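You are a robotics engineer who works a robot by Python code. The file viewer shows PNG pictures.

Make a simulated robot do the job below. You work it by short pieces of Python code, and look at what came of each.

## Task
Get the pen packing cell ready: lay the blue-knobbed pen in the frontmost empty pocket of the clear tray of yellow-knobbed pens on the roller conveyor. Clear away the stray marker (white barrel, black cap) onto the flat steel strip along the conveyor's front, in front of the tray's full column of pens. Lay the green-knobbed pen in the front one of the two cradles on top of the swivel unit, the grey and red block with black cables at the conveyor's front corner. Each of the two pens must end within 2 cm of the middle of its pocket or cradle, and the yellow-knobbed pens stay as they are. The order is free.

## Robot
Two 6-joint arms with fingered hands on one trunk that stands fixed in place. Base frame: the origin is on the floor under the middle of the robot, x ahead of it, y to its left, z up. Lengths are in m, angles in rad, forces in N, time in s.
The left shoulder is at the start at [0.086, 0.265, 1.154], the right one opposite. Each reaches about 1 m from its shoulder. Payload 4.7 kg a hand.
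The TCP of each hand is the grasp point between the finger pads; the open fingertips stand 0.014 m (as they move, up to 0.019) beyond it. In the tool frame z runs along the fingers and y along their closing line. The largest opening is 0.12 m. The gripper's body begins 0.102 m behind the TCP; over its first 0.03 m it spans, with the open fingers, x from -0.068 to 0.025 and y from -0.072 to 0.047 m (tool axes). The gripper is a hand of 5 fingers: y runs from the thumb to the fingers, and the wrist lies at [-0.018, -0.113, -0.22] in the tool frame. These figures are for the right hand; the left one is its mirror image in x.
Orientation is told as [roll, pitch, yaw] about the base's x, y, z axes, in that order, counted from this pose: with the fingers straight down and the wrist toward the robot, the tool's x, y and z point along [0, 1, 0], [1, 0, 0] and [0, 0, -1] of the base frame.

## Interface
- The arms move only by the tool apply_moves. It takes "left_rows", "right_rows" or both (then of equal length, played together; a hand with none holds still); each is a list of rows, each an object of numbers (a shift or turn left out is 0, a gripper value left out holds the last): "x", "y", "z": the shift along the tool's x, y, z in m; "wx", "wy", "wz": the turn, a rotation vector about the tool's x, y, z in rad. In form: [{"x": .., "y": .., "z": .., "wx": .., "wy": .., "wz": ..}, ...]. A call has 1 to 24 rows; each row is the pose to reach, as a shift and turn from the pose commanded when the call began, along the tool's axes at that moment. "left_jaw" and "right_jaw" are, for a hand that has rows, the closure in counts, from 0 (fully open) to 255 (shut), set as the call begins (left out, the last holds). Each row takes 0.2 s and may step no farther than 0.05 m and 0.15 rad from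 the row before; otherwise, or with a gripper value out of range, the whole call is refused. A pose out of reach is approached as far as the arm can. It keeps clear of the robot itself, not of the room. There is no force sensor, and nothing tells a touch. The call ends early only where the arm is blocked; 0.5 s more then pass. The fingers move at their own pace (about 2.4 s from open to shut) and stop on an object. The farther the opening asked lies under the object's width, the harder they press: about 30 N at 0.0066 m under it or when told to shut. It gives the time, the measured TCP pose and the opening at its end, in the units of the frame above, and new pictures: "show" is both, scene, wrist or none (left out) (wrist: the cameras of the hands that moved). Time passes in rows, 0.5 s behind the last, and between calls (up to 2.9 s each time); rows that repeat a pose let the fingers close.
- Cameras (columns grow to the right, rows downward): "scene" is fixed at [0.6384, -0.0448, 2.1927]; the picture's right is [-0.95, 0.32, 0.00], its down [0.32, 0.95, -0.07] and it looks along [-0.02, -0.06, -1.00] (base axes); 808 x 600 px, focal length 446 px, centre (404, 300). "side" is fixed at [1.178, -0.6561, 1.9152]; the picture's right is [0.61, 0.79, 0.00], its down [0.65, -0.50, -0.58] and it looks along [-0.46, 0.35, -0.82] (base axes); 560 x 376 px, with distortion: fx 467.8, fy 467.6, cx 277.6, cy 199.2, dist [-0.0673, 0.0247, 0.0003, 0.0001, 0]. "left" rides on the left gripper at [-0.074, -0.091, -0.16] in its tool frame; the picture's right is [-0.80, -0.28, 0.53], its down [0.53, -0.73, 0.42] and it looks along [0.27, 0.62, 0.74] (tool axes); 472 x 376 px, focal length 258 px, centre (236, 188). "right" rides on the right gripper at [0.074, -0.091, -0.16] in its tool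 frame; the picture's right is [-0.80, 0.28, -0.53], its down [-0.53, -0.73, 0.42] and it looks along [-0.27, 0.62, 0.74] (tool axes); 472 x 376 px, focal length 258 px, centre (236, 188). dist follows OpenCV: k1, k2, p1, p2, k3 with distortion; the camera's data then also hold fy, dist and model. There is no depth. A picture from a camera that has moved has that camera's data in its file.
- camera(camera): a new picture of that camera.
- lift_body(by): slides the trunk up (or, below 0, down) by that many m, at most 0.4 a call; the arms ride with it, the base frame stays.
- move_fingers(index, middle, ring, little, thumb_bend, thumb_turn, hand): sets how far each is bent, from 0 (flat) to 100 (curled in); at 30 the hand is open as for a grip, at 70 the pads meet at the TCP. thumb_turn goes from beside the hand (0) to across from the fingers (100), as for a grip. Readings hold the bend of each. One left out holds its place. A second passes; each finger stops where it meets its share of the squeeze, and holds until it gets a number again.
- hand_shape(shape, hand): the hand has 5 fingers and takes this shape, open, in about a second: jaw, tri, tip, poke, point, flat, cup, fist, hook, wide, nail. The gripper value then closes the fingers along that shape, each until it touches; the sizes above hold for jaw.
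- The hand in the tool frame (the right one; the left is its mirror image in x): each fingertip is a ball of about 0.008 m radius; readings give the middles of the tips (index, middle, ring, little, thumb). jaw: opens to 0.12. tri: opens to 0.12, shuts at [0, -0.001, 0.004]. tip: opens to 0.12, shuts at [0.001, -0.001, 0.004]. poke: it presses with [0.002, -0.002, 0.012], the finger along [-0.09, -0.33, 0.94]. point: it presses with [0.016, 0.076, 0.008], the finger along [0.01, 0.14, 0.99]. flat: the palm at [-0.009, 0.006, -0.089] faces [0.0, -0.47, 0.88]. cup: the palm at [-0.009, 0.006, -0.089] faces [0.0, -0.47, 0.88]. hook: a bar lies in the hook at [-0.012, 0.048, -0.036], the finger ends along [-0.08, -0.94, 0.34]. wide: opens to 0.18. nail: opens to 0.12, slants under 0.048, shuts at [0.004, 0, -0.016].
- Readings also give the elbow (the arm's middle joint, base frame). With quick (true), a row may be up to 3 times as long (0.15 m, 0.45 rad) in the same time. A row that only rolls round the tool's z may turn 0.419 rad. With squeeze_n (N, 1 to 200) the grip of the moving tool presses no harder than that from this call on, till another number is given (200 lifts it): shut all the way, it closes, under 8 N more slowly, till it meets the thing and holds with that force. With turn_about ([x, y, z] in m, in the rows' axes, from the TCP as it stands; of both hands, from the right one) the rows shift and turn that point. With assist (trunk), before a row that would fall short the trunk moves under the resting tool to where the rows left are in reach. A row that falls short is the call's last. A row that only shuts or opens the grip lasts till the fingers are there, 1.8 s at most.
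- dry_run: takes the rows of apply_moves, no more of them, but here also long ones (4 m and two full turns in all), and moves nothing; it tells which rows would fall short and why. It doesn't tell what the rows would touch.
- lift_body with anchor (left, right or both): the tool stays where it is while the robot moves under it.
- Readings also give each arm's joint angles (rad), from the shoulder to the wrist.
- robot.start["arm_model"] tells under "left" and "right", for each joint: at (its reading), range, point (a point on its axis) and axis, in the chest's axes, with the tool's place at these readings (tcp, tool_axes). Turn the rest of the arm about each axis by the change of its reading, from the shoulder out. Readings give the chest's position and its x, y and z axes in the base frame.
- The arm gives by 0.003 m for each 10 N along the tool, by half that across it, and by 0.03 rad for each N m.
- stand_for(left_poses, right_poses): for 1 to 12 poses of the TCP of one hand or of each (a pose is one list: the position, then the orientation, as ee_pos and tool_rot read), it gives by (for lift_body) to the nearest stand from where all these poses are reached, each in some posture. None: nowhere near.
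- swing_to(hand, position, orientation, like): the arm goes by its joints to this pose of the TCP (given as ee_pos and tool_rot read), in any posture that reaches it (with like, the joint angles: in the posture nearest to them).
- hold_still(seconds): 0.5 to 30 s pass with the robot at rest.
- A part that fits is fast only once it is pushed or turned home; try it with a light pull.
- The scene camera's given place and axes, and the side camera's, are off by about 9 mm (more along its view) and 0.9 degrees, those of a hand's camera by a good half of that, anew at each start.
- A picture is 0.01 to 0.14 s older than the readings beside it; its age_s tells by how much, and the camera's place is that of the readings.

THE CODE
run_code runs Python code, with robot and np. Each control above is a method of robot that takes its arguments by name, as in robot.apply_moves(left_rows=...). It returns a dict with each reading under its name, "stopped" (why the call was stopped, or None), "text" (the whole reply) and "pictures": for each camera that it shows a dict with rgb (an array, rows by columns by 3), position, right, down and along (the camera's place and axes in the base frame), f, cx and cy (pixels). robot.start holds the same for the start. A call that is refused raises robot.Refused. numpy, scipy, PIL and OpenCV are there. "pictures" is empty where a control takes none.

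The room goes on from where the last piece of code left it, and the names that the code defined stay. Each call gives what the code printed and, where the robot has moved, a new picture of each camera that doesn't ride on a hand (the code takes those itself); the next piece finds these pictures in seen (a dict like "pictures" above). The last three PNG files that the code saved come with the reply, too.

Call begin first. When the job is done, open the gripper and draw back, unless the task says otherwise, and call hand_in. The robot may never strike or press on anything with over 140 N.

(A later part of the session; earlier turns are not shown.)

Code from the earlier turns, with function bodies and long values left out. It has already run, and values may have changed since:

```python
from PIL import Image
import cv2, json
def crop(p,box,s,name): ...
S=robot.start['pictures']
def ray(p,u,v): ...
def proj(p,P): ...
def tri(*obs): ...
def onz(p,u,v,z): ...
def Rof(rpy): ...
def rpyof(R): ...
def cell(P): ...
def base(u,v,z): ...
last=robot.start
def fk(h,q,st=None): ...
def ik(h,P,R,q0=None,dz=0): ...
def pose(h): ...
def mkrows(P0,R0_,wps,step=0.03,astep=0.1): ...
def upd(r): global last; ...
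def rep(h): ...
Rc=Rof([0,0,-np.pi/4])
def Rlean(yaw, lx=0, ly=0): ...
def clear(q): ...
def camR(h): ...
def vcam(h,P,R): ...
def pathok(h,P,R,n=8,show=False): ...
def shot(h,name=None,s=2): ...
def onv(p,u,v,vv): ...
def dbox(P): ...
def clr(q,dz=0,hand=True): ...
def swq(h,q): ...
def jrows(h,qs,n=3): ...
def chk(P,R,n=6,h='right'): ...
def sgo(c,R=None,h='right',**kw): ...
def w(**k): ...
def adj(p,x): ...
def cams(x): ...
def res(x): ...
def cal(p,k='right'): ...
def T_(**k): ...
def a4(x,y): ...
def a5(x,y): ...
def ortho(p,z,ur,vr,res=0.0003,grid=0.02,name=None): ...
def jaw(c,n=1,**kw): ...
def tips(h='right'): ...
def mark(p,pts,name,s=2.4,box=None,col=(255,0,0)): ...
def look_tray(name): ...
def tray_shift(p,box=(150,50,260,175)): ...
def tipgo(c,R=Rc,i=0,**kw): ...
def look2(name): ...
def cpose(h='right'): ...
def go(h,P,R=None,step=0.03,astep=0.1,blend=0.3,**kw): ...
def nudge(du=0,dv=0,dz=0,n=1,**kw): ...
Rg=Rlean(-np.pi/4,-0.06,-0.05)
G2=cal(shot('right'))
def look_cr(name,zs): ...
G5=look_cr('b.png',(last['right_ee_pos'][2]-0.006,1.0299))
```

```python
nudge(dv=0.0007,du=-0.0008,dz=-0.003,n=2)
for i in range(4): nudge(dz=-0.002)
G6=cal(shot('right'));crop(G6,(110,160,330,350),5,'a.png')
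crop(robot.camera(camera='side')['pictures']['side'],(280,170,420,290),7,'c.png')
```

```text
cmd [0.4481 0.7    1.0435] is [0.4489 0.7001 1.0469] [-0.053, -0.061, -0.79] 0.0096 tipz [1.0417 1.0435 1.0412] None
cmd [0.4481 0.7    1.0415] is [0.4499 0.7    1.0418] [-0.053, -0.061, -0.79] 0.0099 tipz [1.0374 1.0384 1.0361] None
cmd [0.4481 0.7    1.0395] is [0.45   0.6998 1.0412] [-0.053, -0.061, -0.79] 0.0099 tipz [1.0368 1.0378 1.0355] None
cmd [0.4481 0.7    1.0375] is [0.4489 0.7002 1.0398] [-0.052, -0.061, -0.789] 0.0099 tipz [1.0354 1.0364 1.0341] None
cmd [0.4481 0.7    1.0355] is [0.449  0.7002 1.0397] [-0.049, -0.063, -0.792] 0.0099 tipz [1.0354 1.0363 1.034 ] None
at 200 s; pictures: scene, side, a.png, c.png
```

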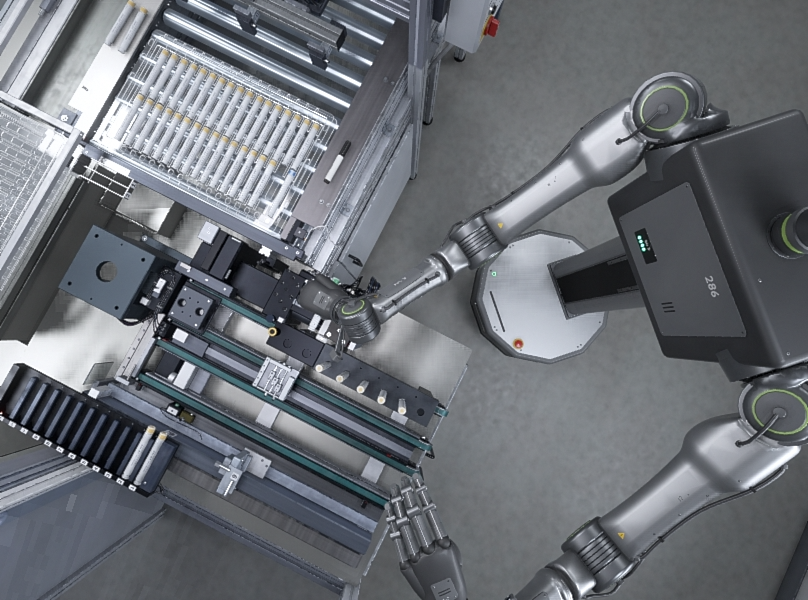

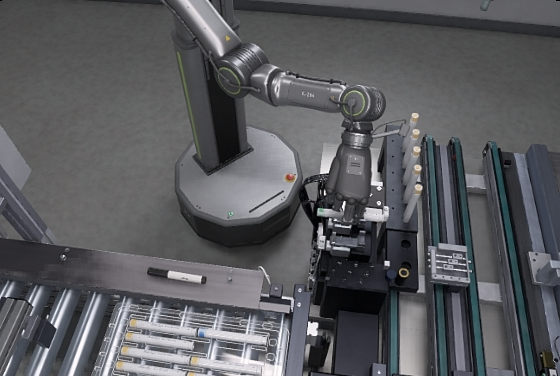

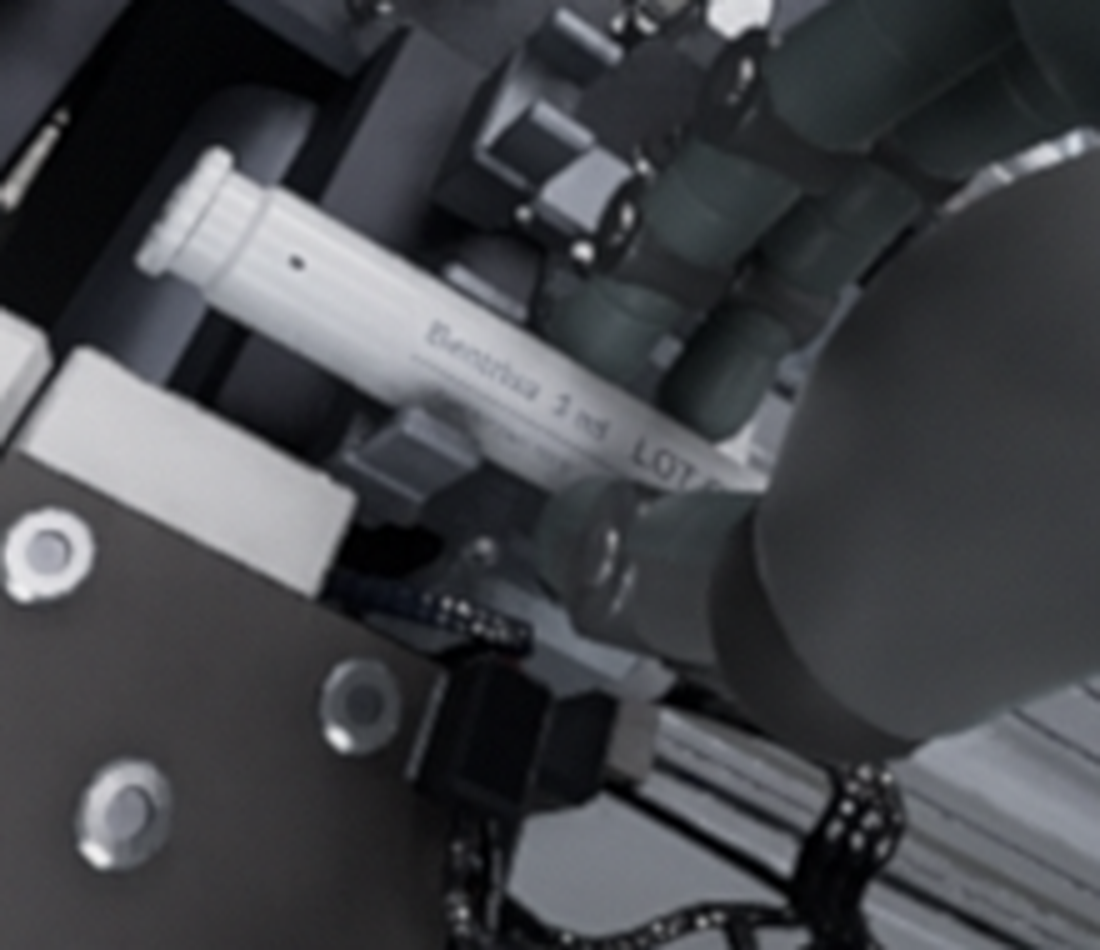

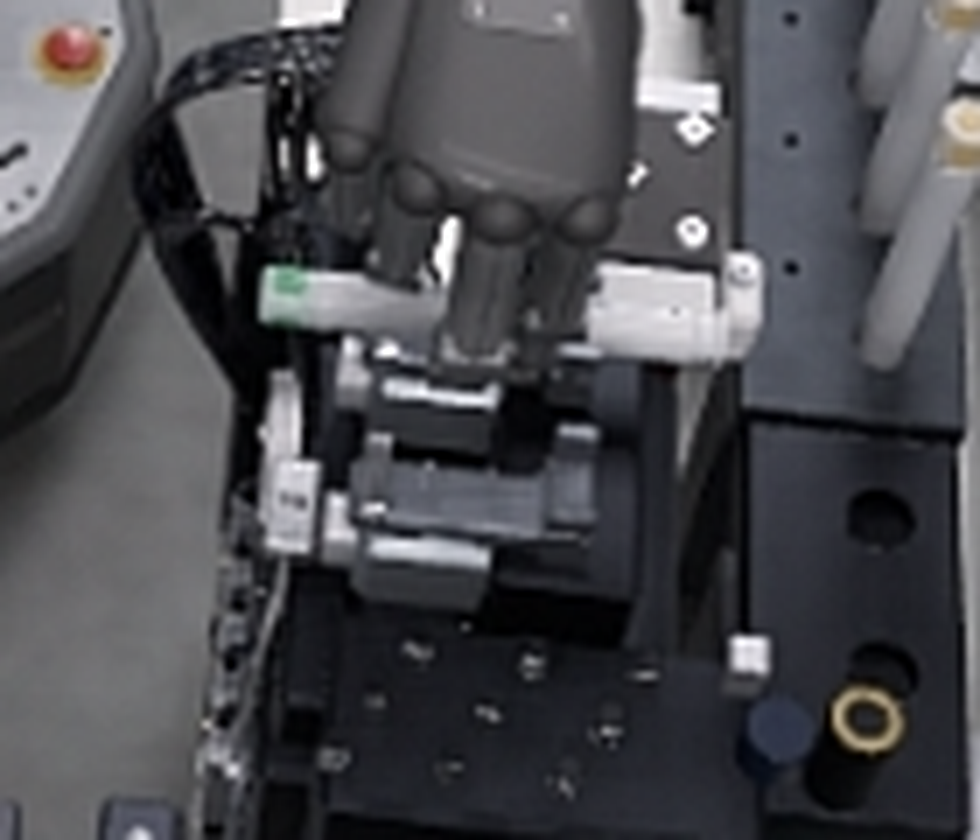

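```python
nudge(dz=0.0025,n=2)
jaw(255,n=2,squeeze_n=2)
jaw(218,n=3)
jaw(205,n=3)
G7=cal(shot('right'));crop(G7,(110,160,330,350),4,'a.png')
r=upd(robot.hold_still(seconds=1.0))
jaw(185,n=3)
G8=cal(shot('right'));crop(G8,(110,160,330,350),4,'b.png');rep('right')
crop(robot.camera(camera='side')['pictures']['side'],(280,170,420,290),7,'c.png')
```

```text
cmd [0.4481 0.7    1.038 ] is [0.449  0.7002 1.0398] [-0.049, -0.063, -0.79] 0.0099 tipz [1.0355 1.0364 1.0341] None
255 0.012 [67.0, 67.0, 99.0, 100.0, 63.0, 100.0] [[0.01, 0.0117, 0.0046], [-0.0097, 0.0129, 0.0054], [-0.0297, -0.0073, -0.0732], [-0.0445, -0.0076, -0.0797], [0.0001, -0.0194, 0.0041]]
218 0.0162 [63.0, 64.0, 96.0, 98.0, 64.0, 100.0] [[0.0107, 0.0166, 0.0052], [-0.0097, 0.0163, 0.0053], [-0.0292, -0.0077, -0.0668], [-0.0441, -0.0086, -0.0754], [0.0001, -0.0194, 0.0041]]
205 0.0232 [62.0, 62.0, 96.0, 97.0, 62.0, 100.0] [[0.0099, 0.0195, 0.0052], [-0.01, 0.02, 0.0048], [-0.0292, -0.0077, -0.0668], [-0.0439, -0.0101, -0.0749], [-0.0004, -0.0221, 0.0041]]
185 0.0309 [59.0, 59.0, 95.0, 96.0, 60.0, 100.0] [[0.0111, 0.0255, 0.0049], [-0.0095, 0.0246, 0.0055], [-0.0287, -0.0071, -0.0668], [-0.0426, -0.0099, -0.0742], [0.0004, -0.0248, 0.0047]]
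right t 206.0 pos [0.8132, -0.1784, 1.0386] cell [0.4489 0.7012 1.0386] rot [-0.052, -0.063, -0.789] w 0.0309 elbow [0.4065, -0.1861, 1.1855] q [0.85, -0.075, 0.0, 1.091, -0.59, -1.552, 0.969] stopped None
at 206 s; pictures: scene, side, a.png, b.png, c.png
```

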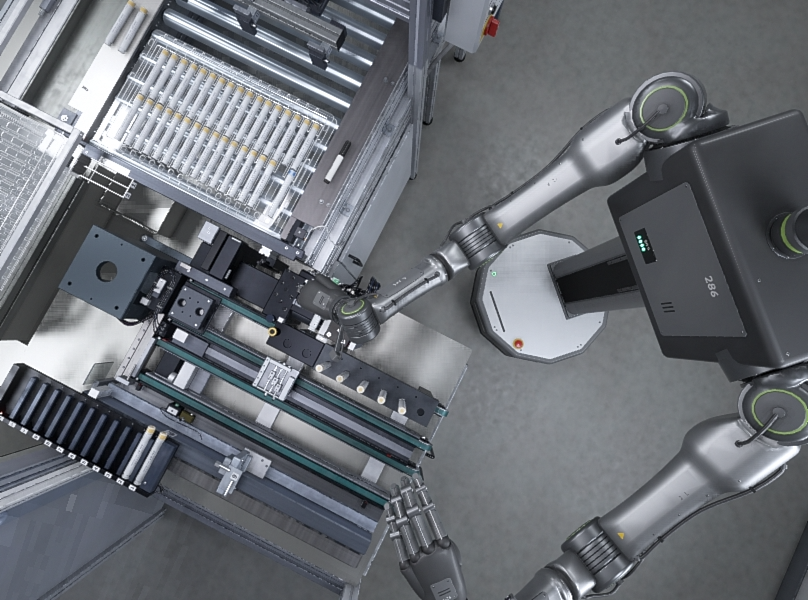

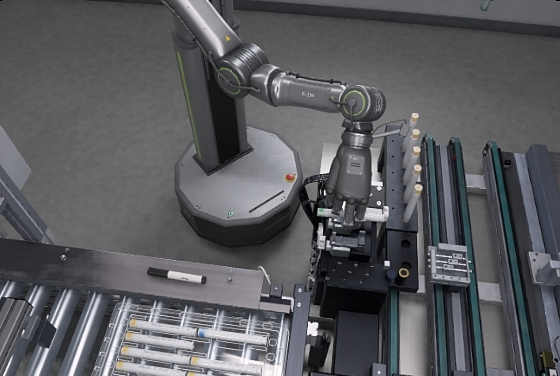

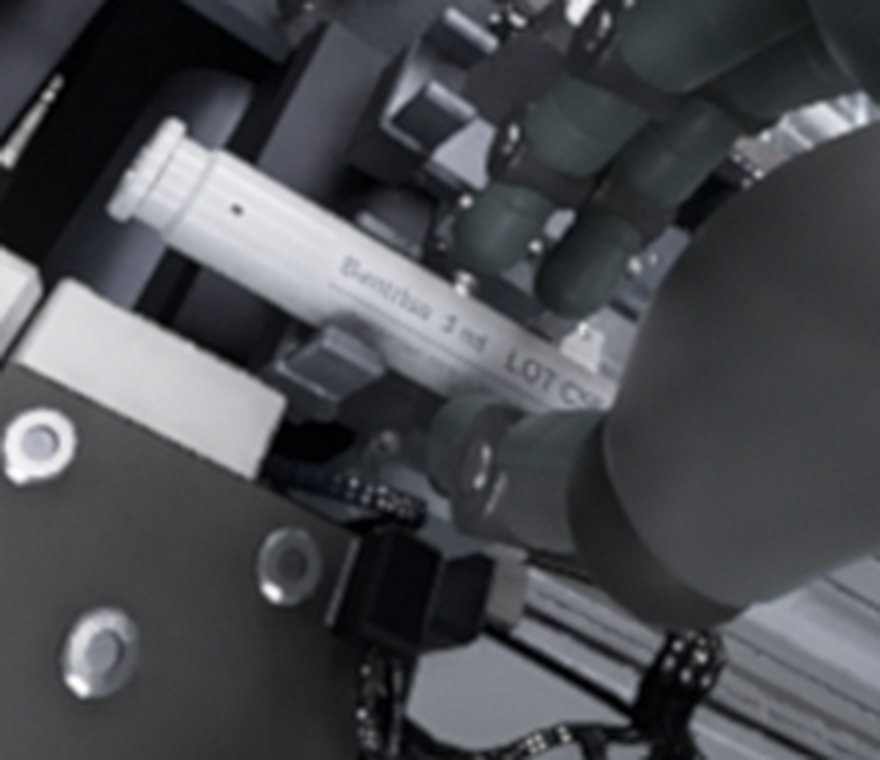

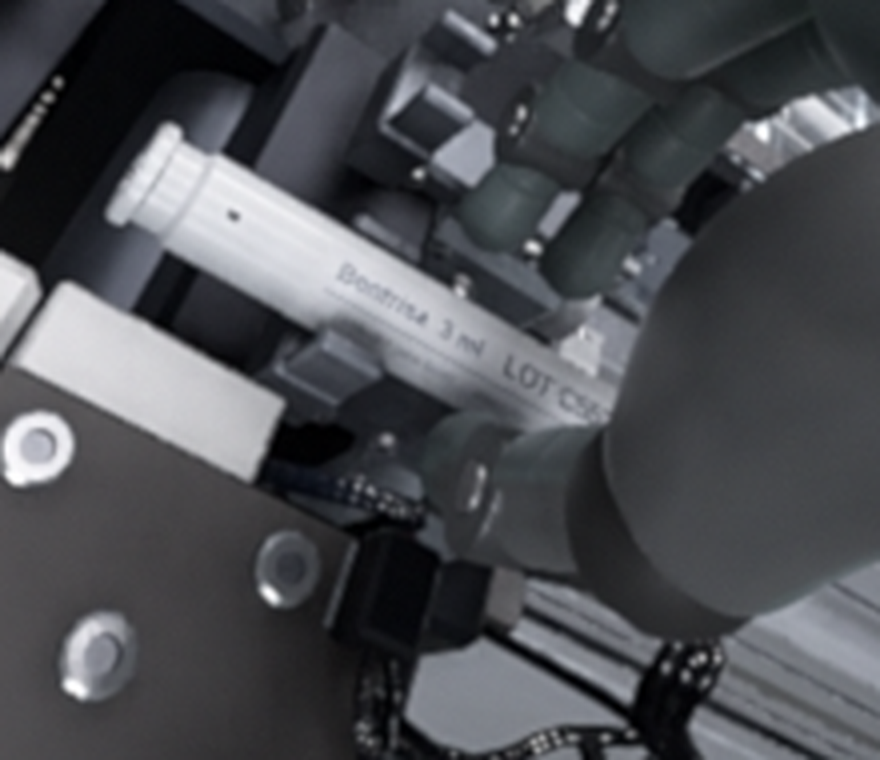

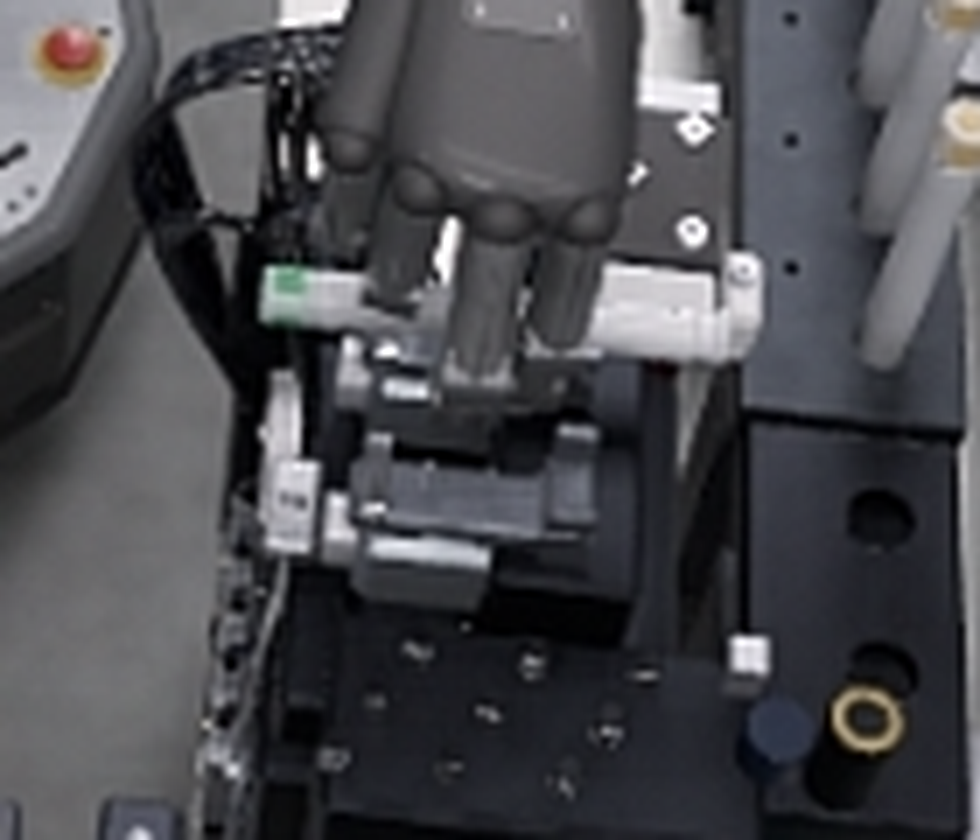

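```python
nudge(dz=0.03,n=6)
nudge(dz=0.03,n=3)
sgo((0.385,0.72,1.11),Rc,step=0.02)
G9=cal(shot('right','a.png',2.4))
sgo((0.29,0.78,1.11),Rlean(-0.1),step=0.02,astep=0.12)
G10=cal(shot('right','b.png',2.4))
ortho(G9,1.030,(0.35,0.55),(0.655,0.79),res=0.00018,grid=0.01,name='c.png');
```

```text
cmd [0.4481 0.7    1.068 ] is [0.45   0.7002 1.0689] [-0.05, -0.061, -0.788] 0.0321 tipz [1.065  1.0654 1.0631] None
cmd [0.4481 0.7    1.098 ] is [0.4499 0.7004 1.0987] [-0.05, -0.061, -0.788] 0.0321 tipz [1.0948 1.0952 1.0929] None
right t 209.9 pos [0.7834, -0.2352, 1.1091] cell [0.3876 0.7203 1.1091] rot [-0.001, -0.004, -0.791] w 0.0321 elbow [0.4059, -0.2372, 1.1746] q [0.806, 0.045, 0.0, 1.415, -0.424, -1.778, 0.824] stopped None
right t 212.4 pos [0.7575, -0.3448, 1.1098] cell [0.2918 0.7794 1.1098] rot [0.004, -0.002, -0.099] w 0.0321 elbow [0.3622, -0.4019, 1.1604] q [0.637, 0.405, 0.0, 1.613, 0.286, -1.588, 0.274] stopped None
at 212 s; pictures: scene, side, a.png, b.png, c.png
```

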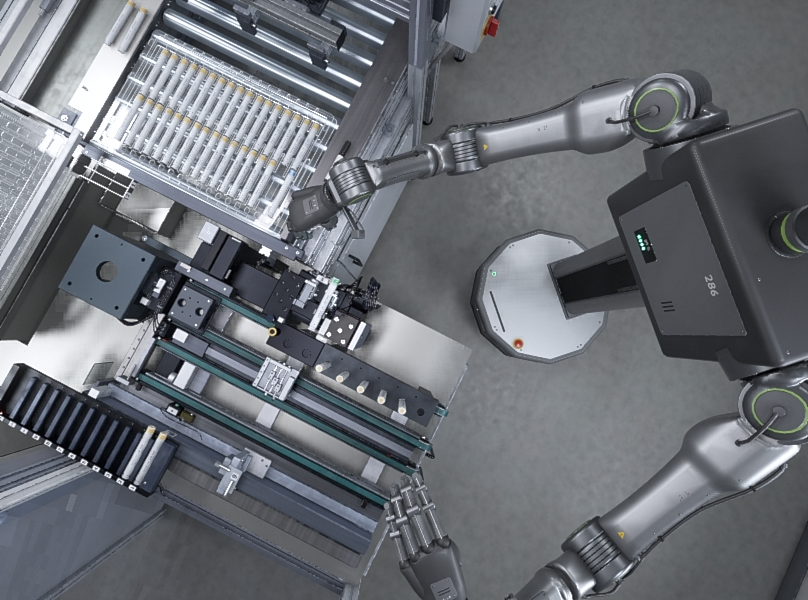

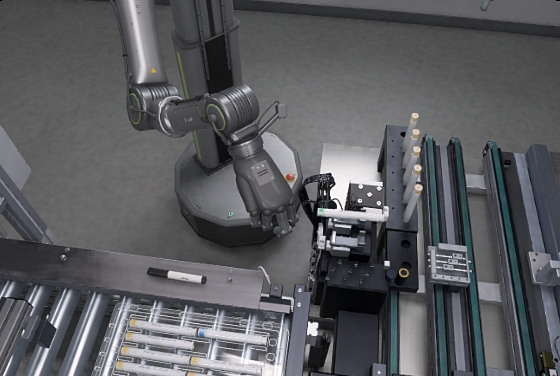

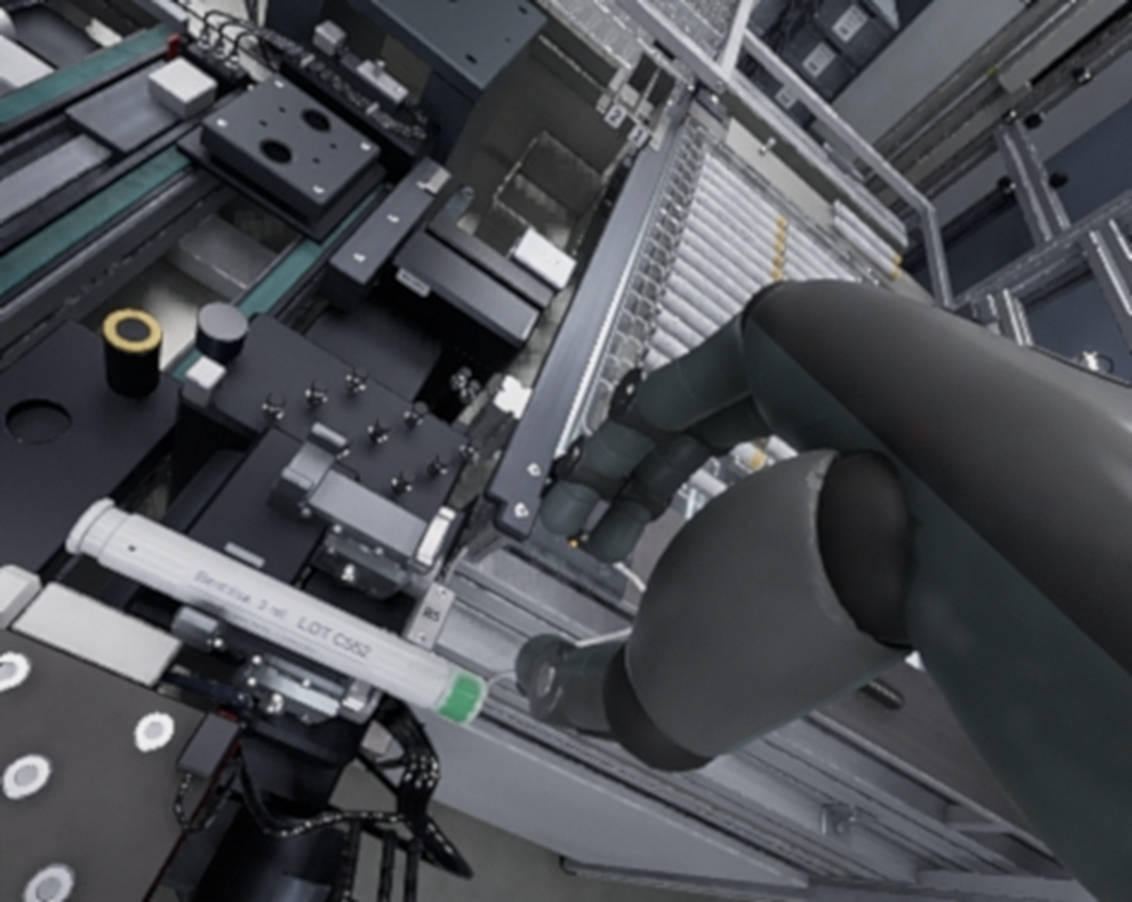

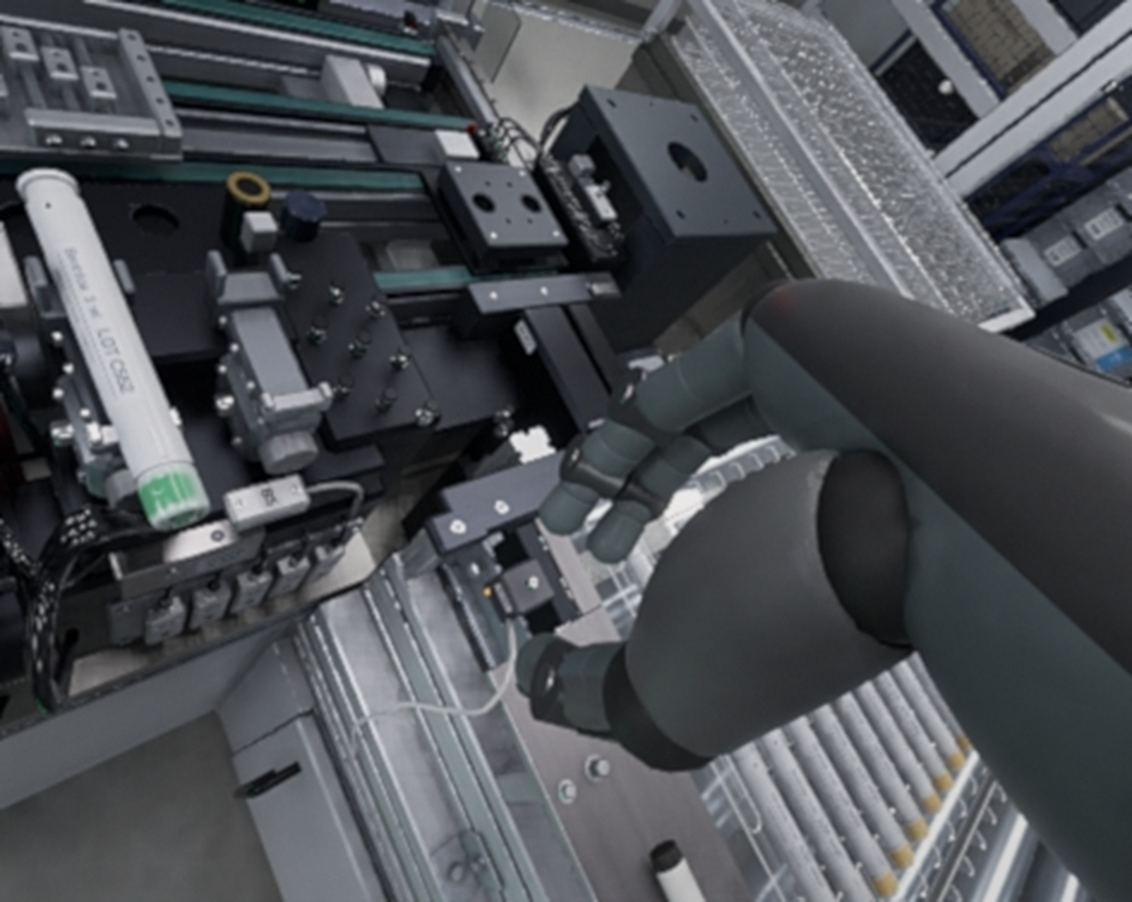

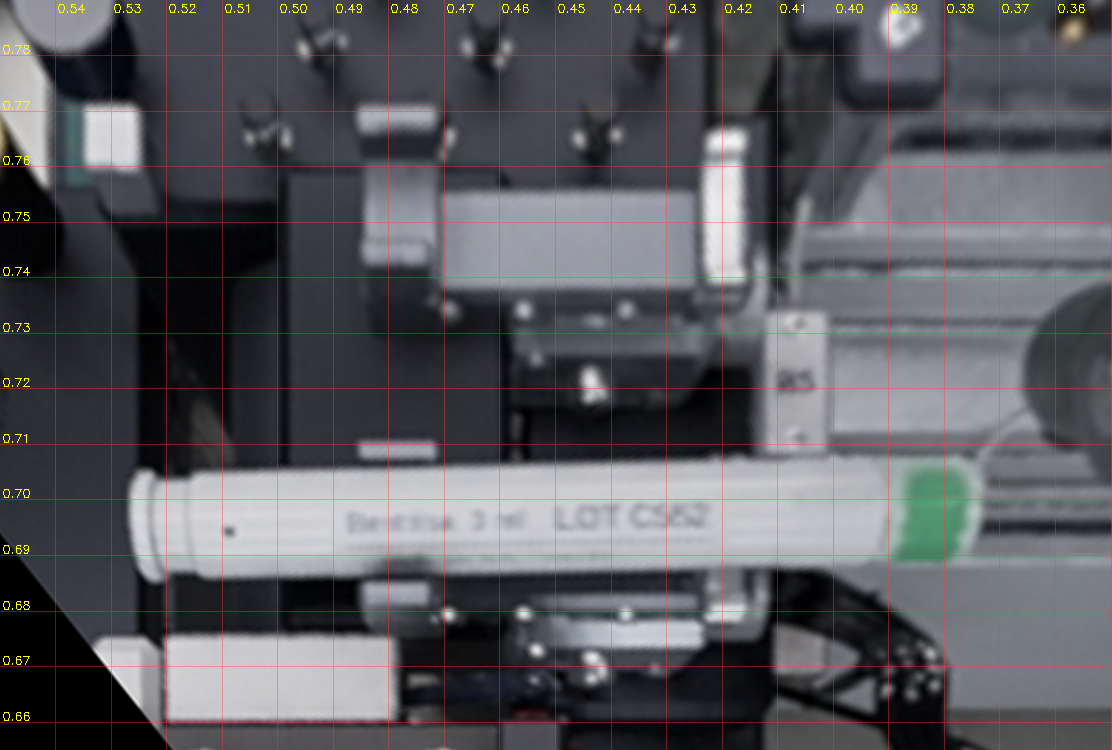

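```python
sgo((0.17,0.84,1.12),Rc,astep=0.12)
r=upd(robot.hand_shape(shape='jaw',hand='right'));jaw(0,n=2,squeeze_n=200)
FF=cal(shot('right'))
ortho(FF,0.922,(-0.03,0.35),(0.80,1.08),res=0.00035,name='c.png')
sgo((0.22,0.62,1.13),Rlean(-0.5,-0.3),astep=0.12)
r=upd(robot.hold_still(seconds=4))
fs=robot.camera(camera='scene')['pictures']['scene'];print(tray_shift(fs))
a=S['scene']['rgb'][0:520,0:520];b=fs['rgb'][0:520,0:520]
d=np.abs(cv2.GaussianBlur(a,(3,3),0).astype(int)-cv2.GaussianBlur(b,(3,3),0).astype(int)).max(2)
crop(np.hstack([b,np.repeat(np.clip(d*3,0,255).astype('u1')[...,None],3,2)]),(0,0,1040,520),1.5,'a.png')
crop(fs,(220,70,420,350),3.6,'b.png')
```

```text
right t 214.4 pos [0.7134, -0.4743, 1.1193] cell [0.1691 0.8398 1.1193] rot [0.002, 0.007, -0.786] w 0.0321 elbow [0.3436, -0.4585, 1.1727] q [0.592, 0.541, 0.0, 1.655, 0.072, -1.796, 0.801] stopped None
0 0.1124 [31.0, 30.0, 30.0, 32.0, 33.0, 98.0] [[0.007, 0.0686, 0.0033], [-0.0128, 0.0677, 0.0033], [-0.0328, 0.069, 0.0004], [-0.0508, 0.0665, -0.0216], [-0.0004, -0.0689, 0.0023]]
right t 220.1 pos [0.5957, -0.2823, 1.1301] cell [0.2216 0.6208 1.1301] rot [-0.003, -0.301, -0.501] w 0.1124 elbow [0.2264, -0.2175, 1.0535] q [0.304, -0.087, 0.0, 2.279, -0.538, -1.672, 0.269] stopped None
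[[0.0013 0.003 ]
 [0.0015 0.0011]
 [0.0006 0.0007]
 [0.0004 0.0013]
 [0.     0.0022]
 [0.     0.0001]]
at 225 s; pictures: scene, side, c.png, a.png, b.png
```

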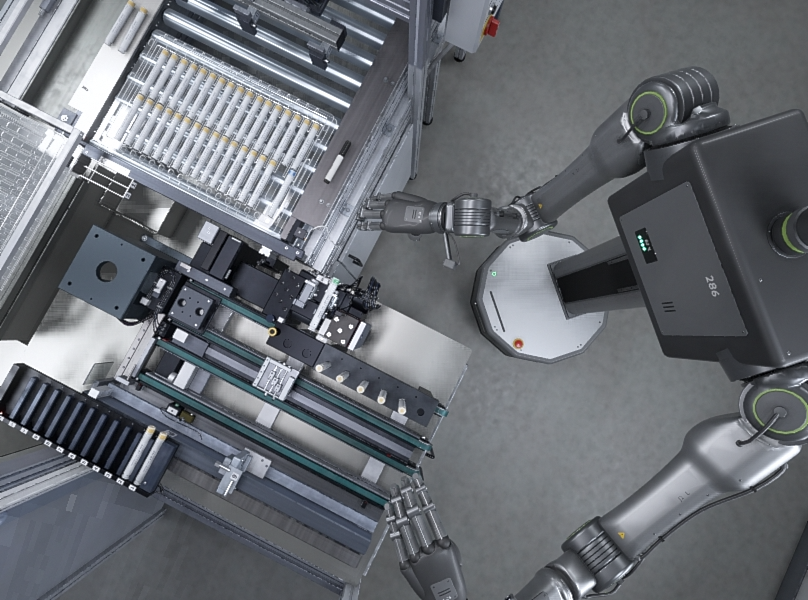

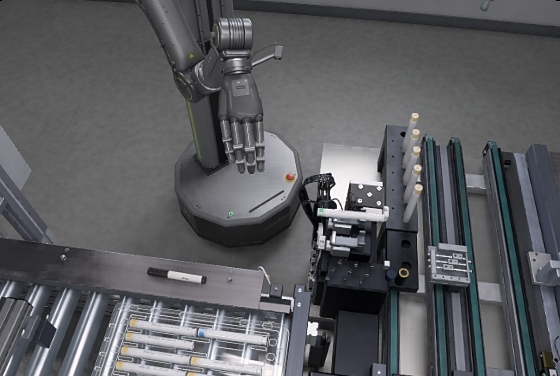

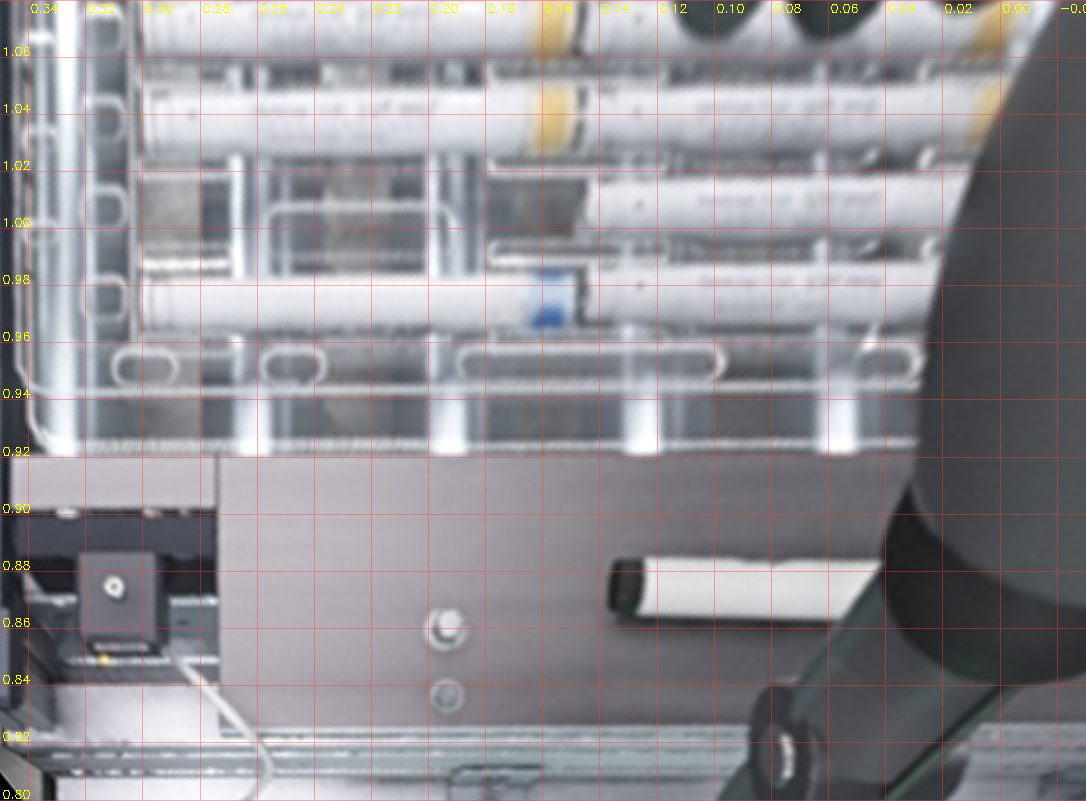

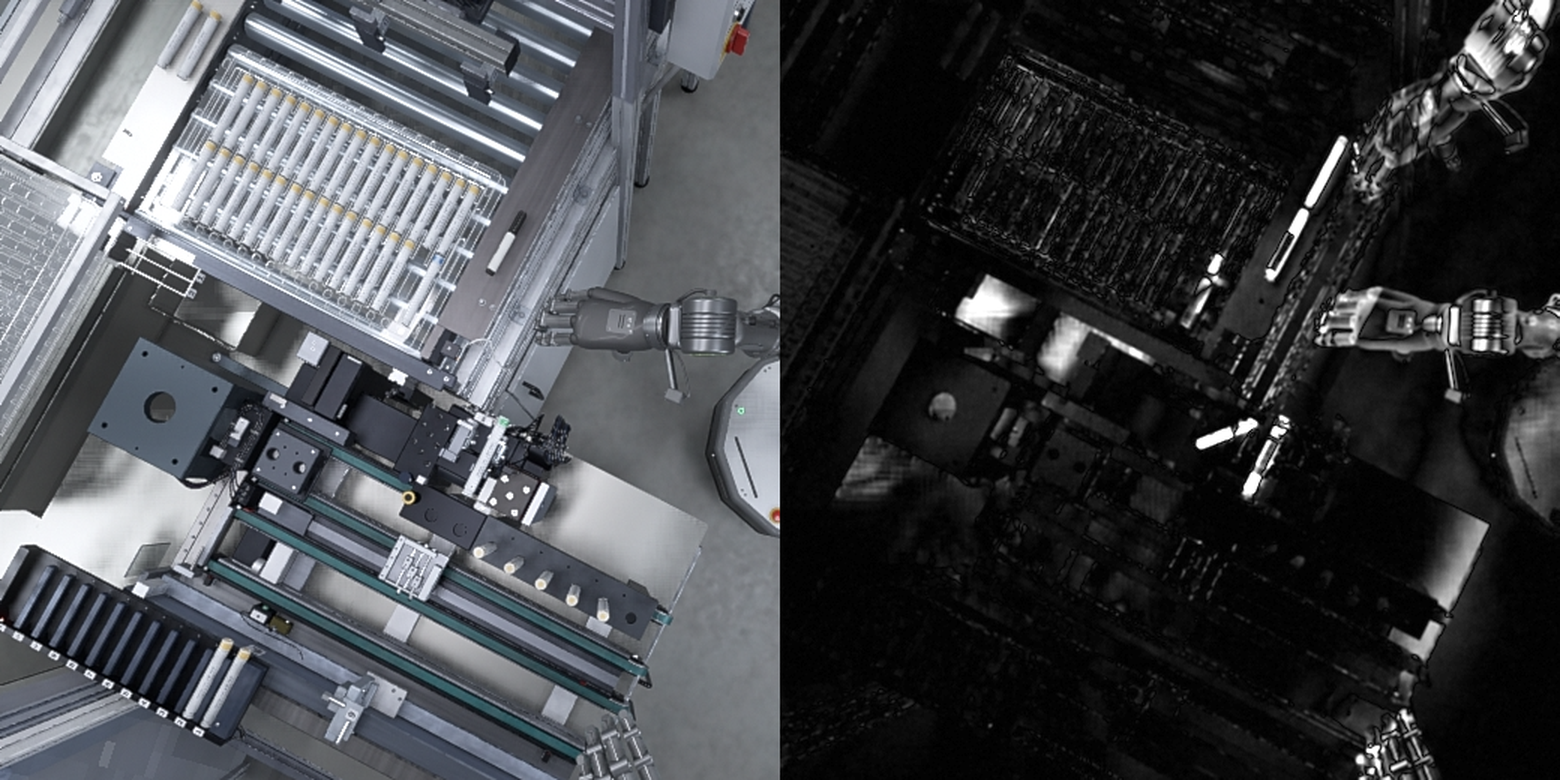

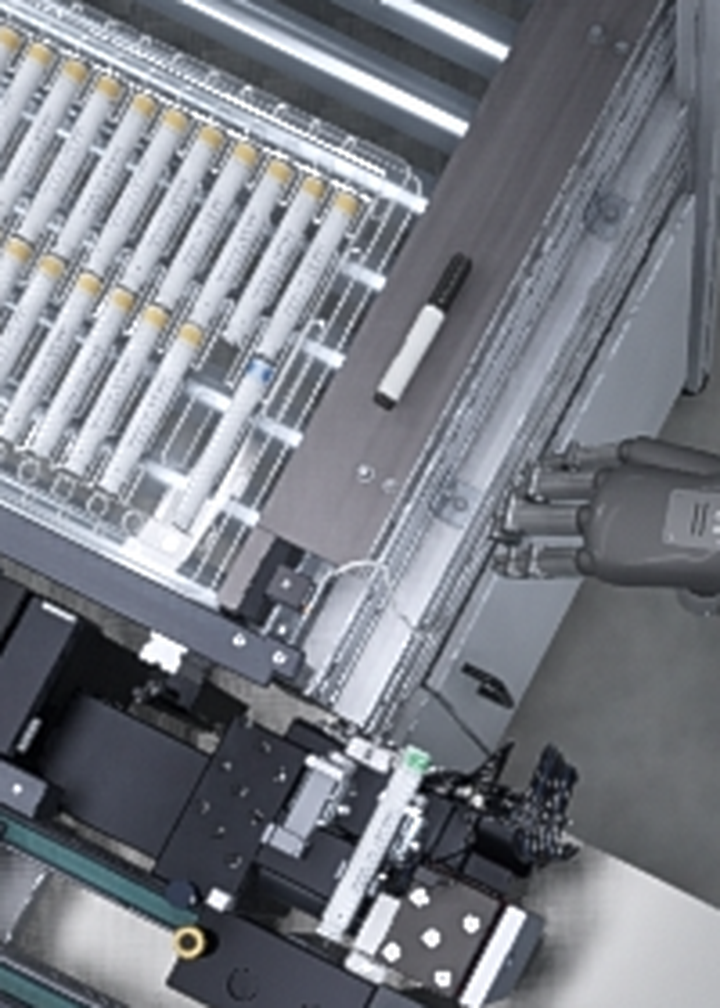

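Request:
hand_in()

```text
Handed in.
```

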